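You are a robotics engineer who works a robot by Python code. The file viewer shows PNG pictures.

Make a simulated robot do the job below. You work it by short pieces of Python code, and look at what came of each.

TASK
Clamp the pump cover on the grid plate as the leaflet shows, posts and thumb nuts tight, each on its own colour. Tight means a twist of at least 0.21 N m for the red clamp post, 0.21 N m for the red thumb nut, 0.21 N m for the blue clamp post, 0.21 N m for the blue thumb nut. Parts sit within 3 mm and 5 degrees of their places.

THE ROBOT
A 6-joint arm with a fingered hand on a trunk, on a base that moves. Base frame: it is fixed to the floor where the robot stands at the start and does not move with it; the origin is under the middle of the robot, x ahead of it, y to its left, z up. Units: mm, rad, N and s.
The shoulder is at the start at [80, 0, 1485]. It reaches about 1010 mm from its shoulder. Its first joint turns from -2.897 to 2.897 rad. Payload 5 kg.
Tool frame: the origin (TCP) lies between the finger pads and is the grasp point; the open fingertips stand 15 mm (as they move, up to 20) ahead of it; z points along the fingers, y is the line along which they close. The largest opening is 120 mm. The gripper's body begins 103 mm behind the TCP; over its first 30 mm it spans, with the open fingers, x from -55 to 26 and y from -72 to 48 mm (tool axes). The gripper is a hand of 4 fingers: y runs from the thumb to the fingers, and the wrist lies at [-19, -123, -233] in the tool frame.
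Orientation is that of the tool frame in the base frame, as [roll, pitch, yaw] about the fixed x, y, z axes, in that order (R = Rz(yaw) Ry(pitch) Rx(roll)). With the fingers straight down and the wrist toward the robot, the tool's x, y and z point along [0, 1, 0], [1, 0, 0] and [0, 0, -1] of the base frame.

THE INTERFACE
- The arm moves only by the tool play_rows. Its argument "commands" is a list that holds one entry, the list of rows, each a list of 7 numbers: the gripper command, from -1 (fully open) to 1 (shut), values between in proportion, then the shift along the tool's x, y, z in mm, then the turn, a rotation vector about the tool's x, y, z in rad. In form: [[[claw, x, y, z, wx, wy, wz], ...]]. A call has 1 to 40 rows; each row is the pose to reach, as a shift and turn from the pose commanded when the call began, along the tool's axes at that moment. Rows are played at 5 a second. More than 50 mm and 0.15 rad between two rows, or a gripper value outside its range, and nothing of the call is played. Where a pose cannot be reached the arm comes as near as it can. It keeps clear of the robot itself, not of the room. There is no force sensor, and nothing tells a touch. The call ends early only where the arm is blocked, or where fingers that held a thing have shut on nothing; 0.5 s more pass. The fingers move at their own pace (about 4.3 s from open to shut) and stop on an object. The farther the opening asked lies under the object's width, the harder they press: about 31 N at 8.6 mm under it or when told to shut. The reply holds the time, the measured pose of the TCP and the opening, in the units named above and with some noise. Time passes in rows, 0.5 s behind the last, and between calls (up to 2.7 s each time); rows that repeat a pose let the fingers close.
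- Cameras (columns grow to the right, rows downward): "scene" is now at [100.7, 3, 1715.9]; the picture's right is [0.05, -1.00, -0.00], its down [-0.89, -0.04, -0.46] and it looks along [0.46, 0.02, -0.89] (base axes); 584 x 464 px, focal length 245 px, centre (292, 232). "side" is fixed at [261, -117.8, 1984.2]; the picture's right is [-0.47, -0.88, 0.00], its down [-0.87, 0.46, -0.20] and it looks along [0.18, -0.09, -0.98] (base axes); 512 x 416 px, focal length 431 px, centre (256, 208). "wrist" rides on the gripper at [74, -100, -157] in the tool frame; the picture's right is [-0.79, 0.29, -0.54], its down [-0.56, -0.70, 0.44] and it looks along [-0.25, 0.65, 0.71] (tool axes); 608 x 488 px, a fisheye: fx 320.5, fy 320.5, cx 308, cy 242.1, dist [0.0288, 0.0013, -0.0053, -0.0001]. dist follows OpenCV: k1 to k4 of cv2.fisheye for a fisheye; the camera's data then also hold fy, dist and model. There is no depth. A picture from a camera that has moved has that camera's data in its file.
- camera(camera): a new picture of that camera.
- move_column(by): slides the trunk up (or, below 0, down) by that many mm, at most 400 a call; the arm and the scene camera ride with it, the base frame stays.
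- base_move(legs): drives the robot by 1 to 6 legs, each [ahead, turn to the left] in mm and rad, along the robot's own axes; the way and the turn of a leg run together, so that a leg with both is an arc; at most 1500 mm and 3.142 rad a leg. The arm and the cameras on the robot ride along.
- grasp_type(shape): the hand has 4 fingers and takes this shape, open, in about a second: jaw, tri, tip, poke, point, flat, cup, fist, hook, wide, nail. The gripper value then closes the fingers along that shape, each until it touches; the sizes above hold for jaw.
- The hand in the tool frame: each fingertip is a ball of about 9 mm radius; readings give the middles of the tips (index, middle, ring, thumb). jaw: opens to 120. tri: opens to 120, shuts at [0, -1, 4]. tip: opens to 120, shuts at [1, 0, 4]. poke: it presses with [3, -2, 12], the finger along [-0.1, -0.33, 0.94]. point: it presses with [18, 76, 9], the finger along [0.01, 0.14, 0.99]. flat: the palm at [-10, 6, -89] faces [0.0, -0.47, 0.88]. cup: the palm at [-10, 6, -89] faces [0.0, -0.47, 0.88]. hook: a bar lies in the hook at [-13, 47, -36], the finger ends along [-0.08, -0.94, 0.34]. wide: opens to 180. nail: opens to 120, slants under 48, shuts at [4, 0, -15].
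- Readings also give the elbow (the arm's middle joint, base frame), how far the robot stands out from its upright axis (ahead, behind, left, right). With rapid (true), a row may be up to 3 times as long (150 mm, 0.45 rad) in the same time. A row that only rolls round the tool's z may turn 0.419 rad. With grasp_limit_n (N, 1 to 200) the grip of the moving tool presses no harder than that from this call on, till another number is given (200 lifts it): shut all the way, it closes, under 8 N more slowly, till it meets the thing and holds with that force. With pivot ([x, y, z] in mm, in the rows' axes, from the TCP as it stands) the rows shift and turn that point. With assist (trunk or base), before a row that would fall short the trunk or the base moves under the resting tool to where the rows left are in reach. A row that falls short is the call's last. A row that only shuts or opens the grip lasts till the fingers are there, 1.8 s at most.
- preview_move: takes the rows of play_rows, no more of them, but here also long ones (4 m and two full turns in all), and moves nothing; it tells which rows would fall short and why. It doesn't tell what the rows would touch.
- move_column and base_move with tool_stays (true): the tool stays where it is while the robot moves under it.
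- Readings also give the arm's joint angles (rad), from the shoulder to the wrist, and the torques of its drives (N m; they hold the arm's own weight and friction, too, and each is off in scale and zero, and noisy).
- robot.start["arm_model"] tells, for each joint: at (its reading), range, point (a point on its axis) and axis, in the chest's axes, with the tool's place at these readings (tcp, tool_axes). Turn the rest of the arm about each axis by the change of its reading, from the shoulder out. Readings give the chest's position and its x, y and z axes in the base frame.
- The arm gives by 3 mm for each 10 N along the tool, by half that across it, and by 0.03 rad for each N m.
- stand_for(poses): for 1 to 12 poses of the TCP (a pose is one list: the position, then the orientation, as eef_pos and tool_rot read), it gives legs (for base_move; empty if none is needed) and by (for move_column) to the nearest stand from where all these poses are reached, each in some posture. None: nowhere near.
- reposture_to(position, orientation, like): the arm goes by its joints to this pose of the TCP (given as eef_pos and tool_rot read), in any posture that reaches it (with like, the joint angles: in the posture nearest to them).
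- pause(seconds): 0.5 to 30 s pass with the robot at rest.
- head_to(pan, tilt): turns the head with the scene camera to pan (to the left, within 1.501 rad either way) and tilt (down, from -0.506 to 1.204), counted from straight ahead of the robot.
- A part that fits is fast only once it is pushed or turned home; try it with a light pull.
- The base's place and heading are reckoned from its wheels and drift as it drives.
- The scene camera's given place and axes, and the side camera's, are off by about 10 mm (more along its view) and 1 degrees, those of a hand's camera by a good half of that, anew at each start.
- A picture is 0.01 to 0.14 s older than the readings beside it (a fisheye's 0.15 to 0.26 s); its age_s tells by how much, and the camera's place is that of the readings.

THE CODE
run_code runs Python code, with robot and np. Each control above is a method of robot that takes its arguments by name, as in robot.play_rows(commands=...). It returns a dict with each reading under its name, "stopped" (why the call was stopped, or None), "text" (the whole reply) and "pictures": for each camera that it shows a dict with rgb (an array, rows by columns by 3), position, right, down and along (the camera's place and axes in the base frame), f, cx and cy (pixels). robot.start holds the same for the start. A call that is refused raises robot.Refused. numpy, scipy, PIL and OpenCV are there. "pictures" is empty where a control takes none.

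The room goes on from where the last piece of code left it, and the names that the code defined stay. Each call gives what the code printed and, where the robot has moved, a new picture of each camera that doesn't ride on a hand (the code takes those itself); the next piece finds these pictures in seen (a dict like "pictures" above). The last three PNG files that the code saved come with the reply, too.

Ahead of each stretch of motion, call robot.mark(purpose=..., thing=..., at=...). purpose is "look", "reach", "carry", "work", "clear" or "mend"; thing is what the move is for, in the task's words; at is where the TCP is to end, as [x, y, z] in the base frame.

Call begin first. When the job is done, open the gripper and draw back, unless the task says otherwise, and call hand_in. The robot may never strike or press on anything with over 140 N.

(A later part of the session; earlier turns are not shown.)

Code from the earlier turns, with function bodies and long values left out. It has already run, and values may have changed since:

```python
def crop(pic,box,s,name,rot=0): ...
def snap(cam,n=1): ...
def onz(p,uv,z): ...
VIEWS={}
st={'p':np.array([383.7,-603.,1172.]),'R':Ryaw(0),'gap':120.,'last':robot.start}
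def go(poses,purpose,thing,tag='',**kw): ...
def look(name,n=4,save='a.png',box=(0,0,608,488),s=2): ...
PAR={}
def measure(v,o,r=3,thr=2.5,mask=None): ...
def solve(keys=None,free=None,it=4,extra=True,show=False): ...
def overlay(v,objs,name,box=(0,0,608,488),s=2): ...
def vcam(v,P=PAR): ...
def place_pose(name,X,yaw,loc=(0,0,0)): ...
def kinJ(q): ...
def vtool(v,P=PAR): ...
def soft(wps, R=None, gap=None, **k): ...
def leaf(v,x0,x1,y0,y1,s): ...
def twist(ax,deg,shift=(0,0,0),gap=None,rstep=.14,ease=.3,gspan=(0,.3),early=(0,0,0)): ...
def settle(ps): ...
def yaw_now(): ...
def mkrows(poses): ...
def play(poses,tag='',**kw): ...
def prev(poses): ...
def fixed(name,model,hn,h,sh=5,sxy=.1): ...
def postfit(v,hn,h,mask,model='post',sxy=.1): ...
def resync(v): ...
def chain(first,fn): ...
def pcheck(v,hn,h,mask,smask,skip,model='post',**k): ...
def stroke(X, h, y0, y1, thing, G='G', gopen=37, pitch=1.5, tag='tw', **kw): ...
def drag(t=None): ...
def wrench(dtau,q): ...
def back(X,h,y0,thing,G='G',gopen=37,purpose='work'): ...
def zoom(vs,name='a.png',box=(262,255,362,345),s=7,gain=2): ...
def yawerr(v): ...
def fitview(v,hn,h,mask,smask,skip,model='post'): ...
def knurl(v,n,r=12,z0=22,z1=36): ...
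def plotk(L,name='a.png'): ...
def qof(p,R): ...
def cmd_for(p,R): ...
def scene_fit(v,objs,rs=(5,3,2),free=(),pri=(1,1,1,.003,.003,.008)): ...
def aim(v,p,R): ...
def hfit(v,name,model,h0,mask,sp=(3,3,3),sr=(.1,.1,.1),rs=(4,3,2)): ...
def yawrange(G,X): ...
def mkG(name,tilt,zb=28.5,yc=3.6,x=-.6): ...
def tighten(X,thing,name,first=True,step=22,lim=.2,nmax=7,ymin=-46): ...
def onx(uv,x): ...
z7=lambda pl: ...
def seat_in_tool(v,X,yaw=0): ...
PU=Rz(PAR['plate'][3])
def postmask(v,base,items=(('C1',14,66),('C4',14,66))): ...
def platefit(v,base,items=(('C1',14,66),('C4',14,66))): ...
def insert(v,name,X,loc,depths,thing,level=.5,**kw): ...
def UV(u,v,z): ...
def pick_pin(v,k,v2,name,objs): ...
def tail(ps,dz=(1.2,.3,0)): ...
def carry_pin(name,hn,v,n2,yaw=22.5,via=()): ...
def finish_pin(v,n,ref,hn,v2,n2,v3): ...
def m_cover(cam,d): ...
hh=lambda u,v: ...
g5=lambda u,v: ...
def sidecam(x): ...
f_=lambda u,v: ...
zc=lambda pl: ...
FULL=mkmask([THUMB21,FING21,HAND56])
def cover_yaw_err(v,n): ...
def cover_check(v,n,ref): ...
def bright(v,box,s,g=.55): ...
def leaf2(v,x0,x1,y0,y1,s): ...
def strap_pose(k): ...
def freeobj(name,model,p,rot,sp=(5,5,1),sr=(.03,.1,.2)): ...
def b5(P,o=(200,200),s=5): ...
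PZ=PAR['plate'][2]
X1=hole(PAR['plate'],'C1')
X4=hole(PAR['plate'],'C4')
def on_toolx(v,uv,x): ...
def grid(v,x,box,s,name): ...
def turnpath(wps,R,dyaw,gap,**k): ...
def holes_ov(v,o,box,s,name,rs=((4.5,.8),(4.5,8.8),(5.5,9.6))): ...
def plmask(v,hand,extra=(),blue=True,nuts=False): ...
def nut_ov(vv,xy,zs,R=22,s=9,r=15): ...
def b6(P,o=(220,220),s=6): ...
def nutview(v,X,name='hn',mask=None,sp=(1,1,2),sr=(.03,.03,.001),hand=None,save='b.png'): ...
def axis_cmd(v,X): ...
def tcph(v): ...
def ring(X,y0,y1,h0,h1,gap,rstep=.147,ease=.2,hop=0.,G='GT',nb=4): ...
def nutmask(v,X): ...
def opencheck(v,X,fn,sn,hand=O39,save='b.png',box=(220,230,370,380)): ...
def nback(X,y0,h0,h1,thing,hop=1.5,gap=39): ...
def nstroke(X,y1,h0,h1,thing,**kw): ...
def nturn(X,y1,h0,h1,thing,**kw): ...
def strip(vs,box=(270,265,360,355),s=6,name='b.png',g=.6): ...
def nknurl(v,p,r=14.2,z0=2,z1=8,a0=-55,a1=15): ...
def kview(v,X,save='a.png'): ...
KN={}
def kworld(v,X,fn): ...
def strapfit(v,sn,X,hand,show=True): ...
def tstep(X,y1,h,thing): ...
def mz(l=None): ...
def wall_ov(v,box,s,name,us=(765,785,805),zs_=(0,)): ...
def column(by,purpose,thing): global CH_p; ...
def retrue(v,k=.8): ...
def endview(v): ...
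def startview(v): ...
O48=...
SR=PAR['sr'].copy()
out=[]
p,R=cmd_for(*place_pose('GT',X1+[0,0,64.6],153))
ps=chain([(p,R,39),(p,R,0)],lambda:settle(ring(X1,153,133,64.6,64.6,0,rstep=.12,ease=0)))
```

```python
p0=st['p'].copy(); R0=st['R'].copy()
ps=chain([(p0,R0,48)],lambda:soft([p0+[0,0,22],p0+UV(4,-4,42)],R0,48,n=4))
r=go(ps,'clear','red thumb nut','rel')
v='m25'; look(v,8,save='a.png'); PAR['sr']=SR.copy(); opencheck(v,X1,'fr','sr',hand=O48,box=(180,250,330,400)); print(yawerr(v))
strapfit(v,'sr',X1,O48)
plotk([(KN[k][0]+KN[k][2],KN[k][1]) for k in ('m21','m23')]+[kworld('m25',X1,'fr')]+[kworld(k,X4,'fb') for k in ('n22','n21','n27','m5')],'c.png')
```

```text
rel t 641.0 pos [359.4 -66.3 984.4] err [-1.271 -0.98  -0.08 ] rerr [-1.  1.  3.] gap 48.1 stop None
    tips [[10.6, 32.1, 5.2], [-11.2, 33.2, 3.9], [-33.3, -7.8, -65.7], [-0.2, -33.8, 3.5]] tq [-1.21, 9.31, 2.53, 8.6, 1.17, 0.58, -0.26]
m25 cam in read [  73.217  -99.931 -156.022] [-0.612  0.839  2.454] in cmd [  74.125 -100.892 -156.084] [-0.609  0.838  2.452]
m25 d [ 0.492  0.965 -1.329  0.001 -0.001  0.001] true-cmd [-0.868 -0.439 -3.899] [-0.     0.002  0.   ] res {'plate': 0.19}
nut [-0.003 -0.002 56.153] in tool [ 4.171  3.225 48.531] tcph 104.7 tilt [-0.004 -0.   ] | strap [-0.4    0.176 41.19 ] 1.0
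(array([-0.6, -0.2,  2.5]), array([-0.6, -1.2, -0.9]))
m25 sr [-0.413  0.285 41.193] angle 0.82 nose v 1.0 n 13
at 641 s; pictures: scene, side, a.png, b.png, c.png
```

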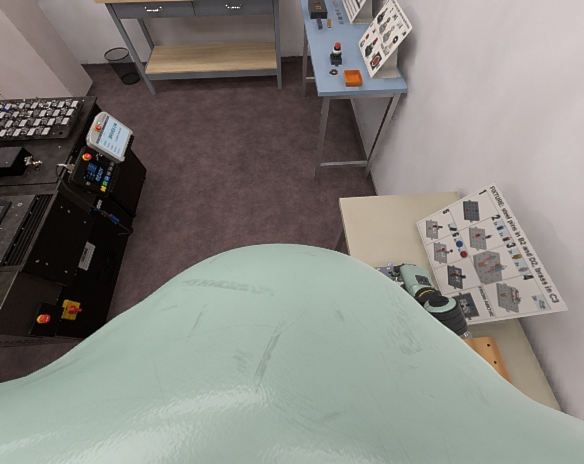

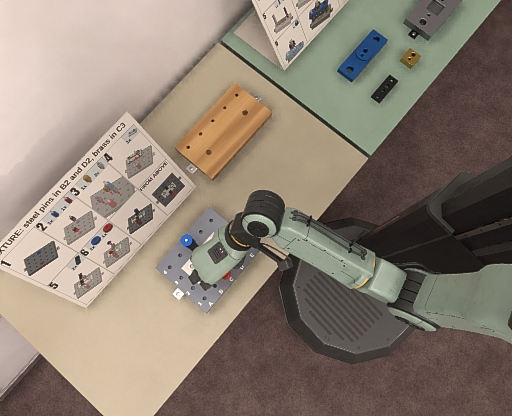

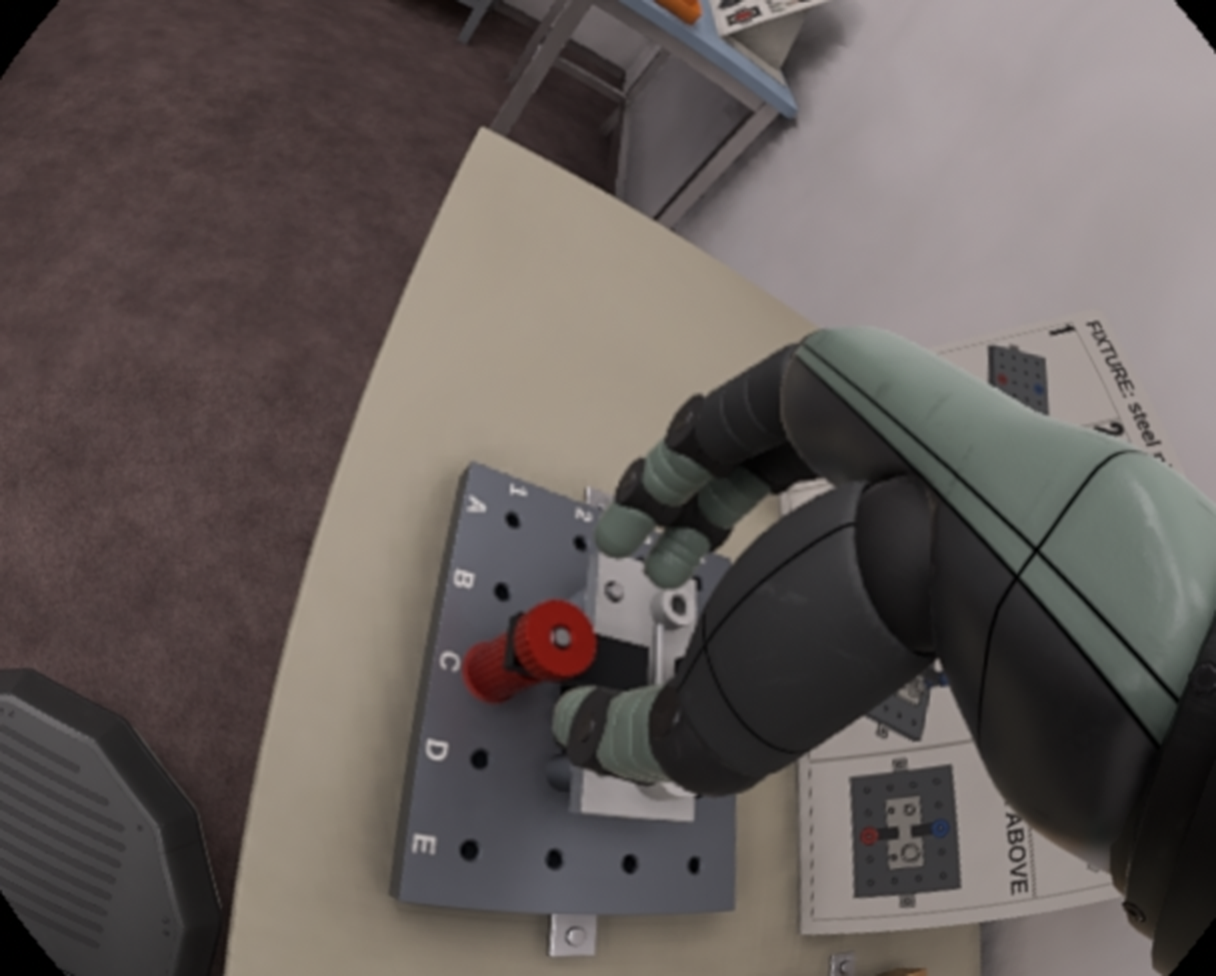

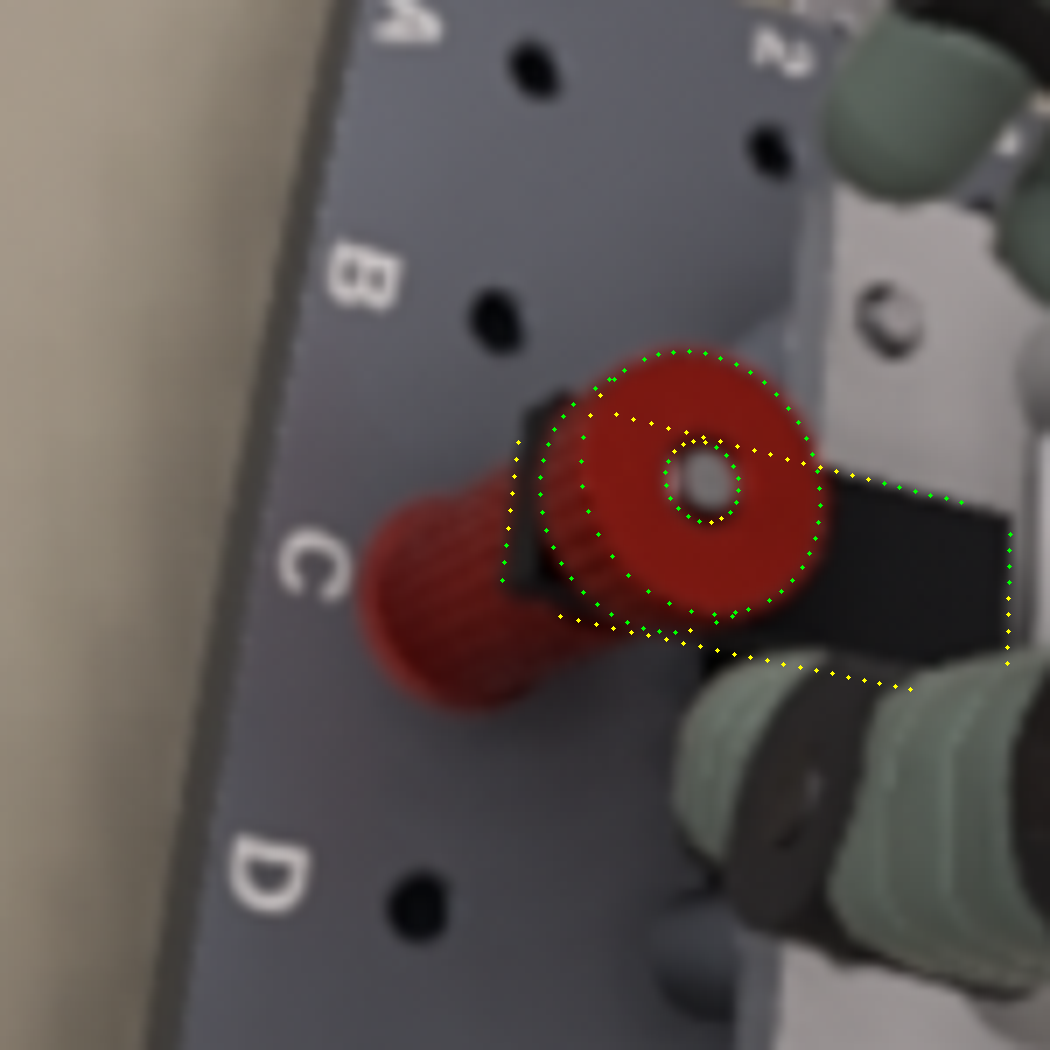

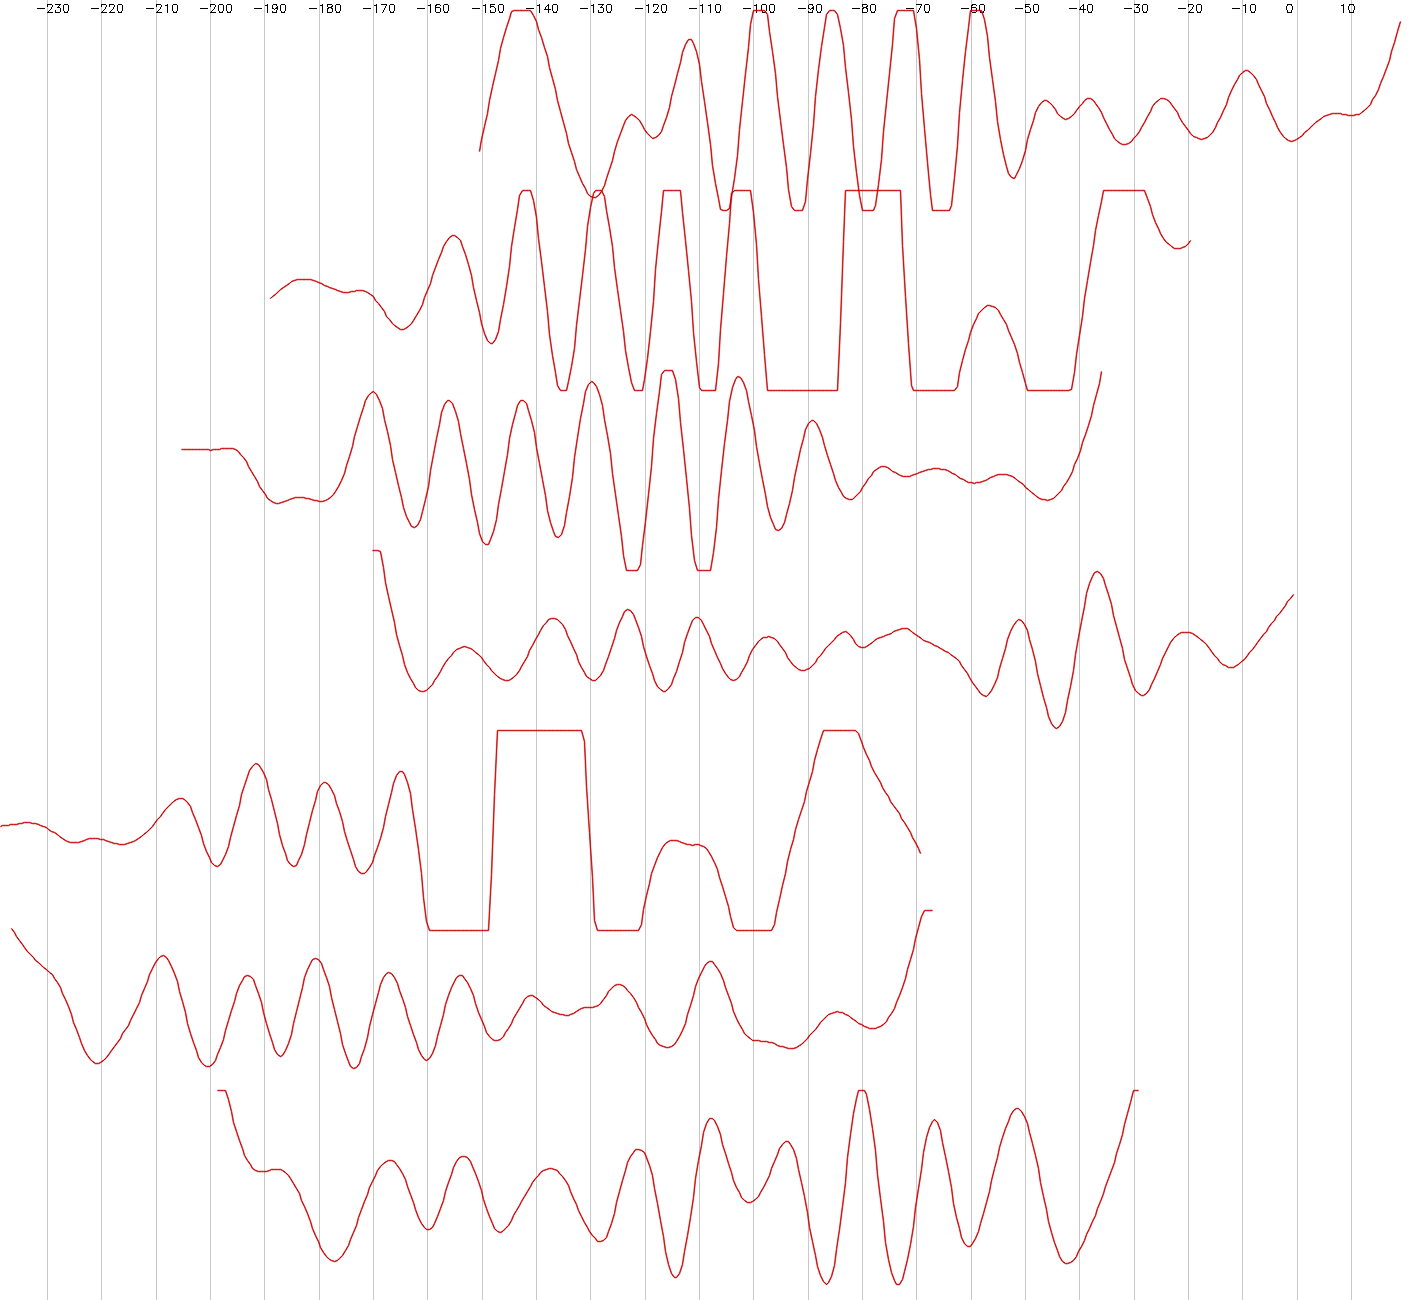

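```python
ps=soft([UV(330,-225,1020),UV(420,-300,1045)],st['R'],120,n=8,blend=50,gspan=(0,.15))
ps.append((ps[-1][0],ps[-1][1],120))
r=go(ps[:-1],'clear','finished fixture','away')
v='fin'; look(v,8,save='a.png')
s=snap('side',6); crop(s,(140,190,280,330),7,'b.png')
```

```text
away t 643.3 pos [ 501.6 -119.2 1042.4] err [-0.307  1.173 -2.6  ] rerr [-1.  2.  3.] gap 113.5 stop None
    tips [[11.4, 69.0, 4.3], [-11.0, 69.8, 5.6], [-33.3, -7.8, -65.7], [0.0, -69.2, 2.0]] tq [-1.43, 13.15, 1.64, 8.07, 1.21, 0.44, -0.29]
fin cam in read [  75.249 -100.459 -157.441] [-0.609  0.839  2.453] in cmd [  74.836  -99.369 -155.061] [-0.604  0.839  2.451]
at 646 s; pictures: scene, side, a.png, b.png
```

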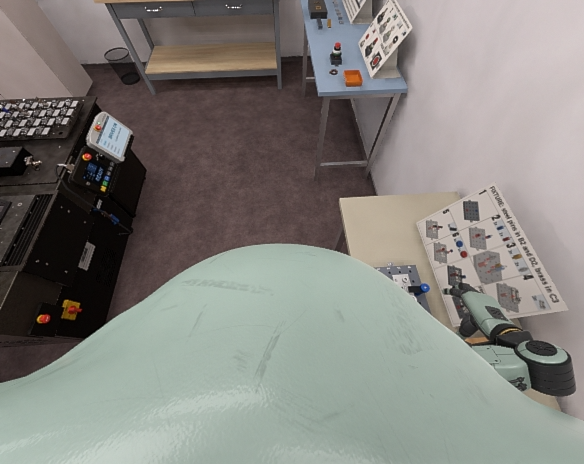

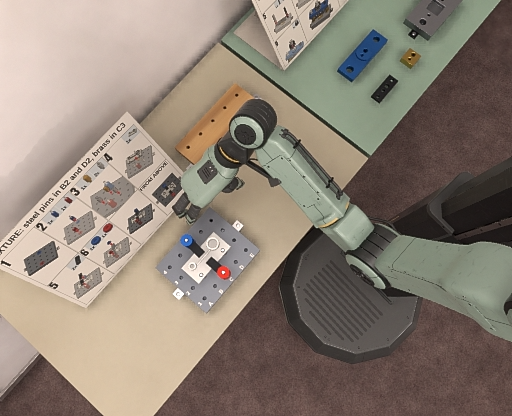

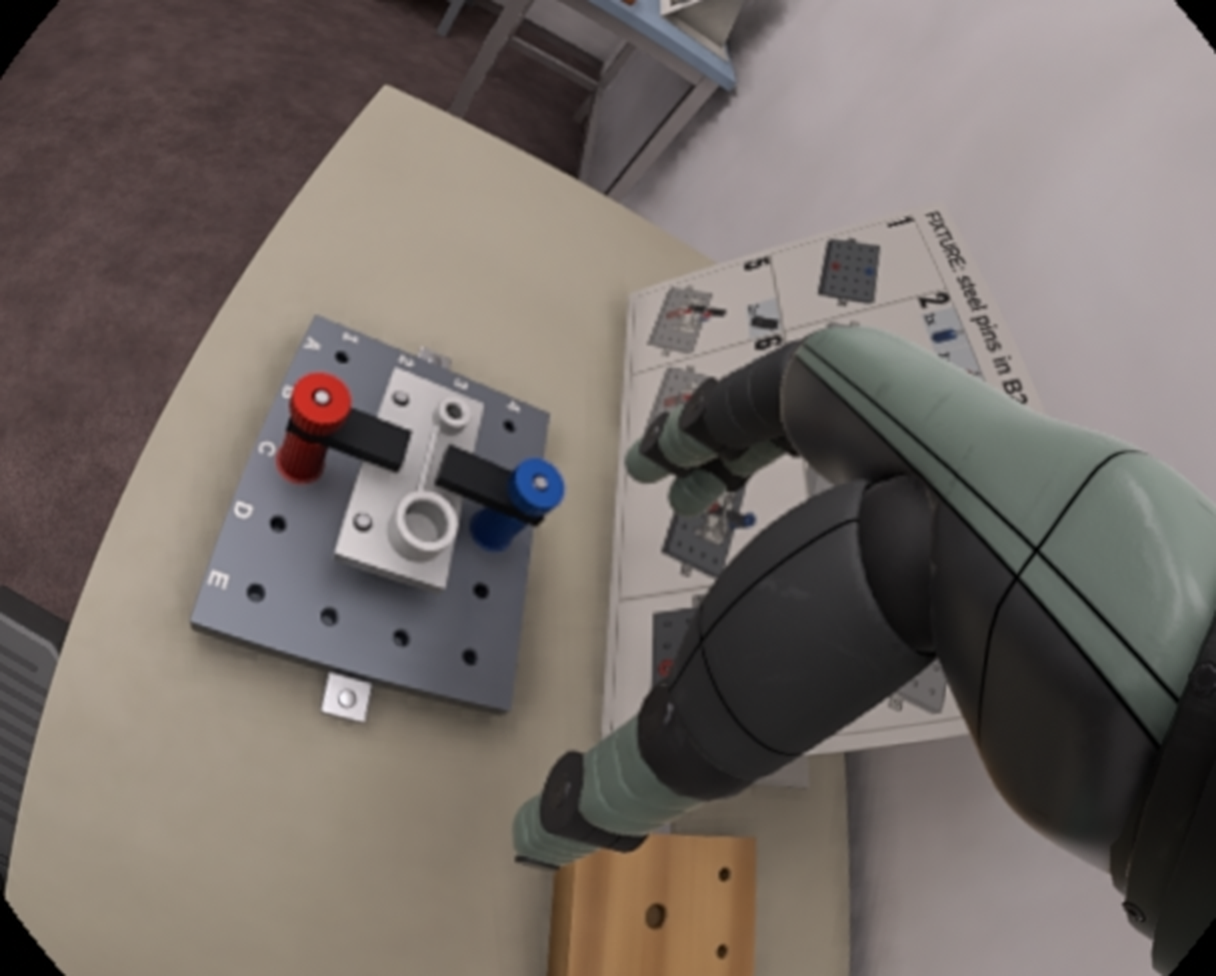

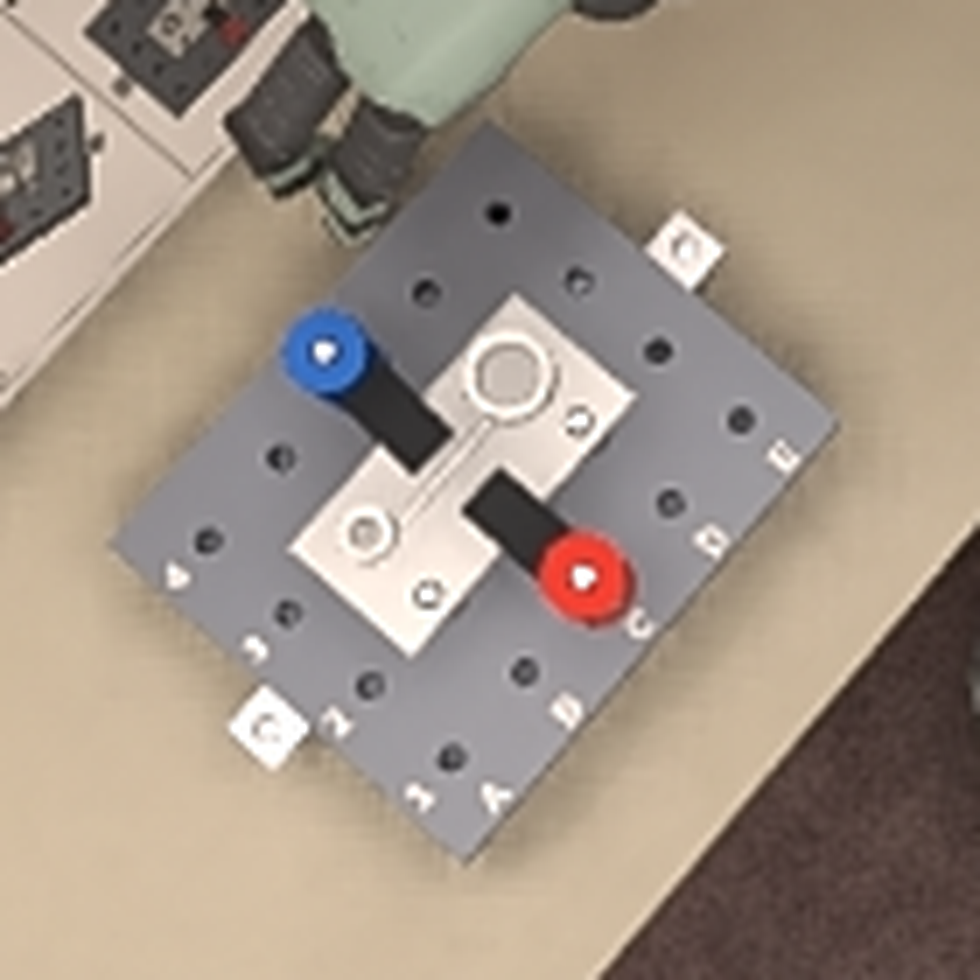

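```python
v='fin'; plmask(v,FULL,nuts=True); scene_fit(v,['plate'],rs=(6,4,2),pri=(3,3,3,.005,.005,.01))
for sn,X,fn in (('sr',X1,'fr'),('sb',X4,'fb')):
    strapfit(v,sn,X,FULL)
    for rr in (3,2,1.5): measure(v,fn,rr,mask=FULL); solve([(v,fn)],[fn],extra=False)
    print(fn,PAR[fn])
P0=np.array(PAR['plate'][:3])
for vv,cs in (('s2g',[(452,507),(566,579),(460,855),(304,782)]),('fin',[(394,368),(484,400),(447,585),(336,553)])):
    print(vv,[(PU.T@(onz(vcam(vv),(a/2,b/2),PZ+36)-P0))[:2].round(1) for a,b in cs])
overlay(v,['sr','sb','fr','fb'],'a.png',(120,165,300,315),7)
```

```text
fin d [ 0.59   0.289  0.805 -0.002 -0.002 -0.001] true-cmd [-0.813  0.838 -3.775] [-0.003  0.002 -0.   ] res {'plate': 0.18}
fin sr [-0.695  1.507 41.191] angle -0.23 nose v 1.31 n 37
fr [ 0.008  0.003 56.073]
fin sb [ 1.618 -0.182 41.368] angle -3.05 nose v 2.47 n 40
fb [-0.1   -0.251 56.34 ]
s2g [array([-27.9,  59.5]), array([28.3, 60. ]), array([ 29.5, -58.6]), array([-28.4, -59.2])]
fin [array([-29. ,  58.5]), array([28.2, 62.3]), array([ 29.6, -57.6]), array([-28.2, -59.7])]
at 646 s; pictures: a.png
```

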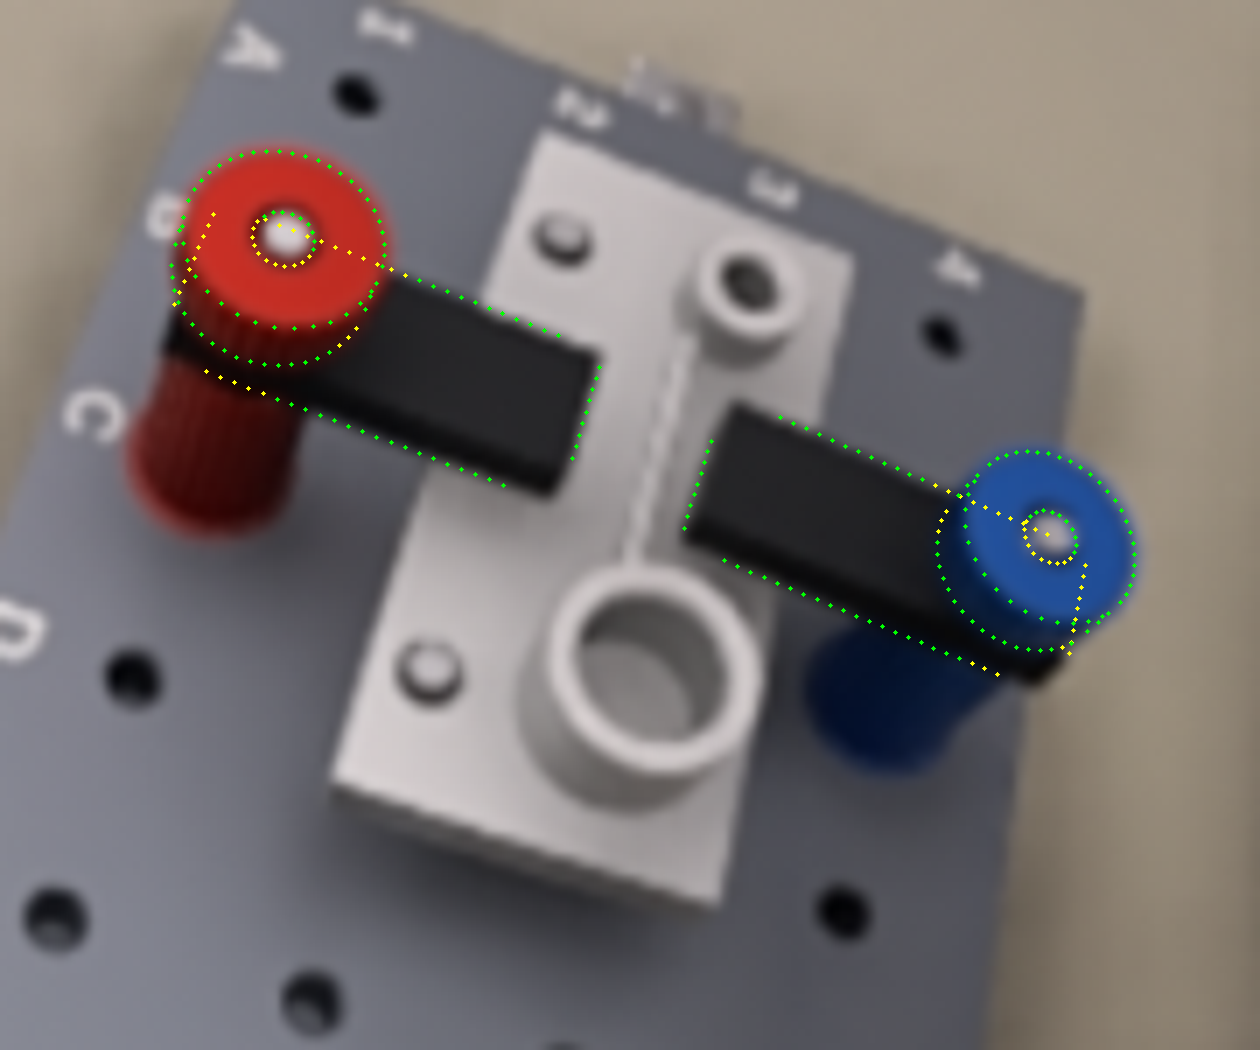

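Request:
hand_in()

```text
Handed in.
```

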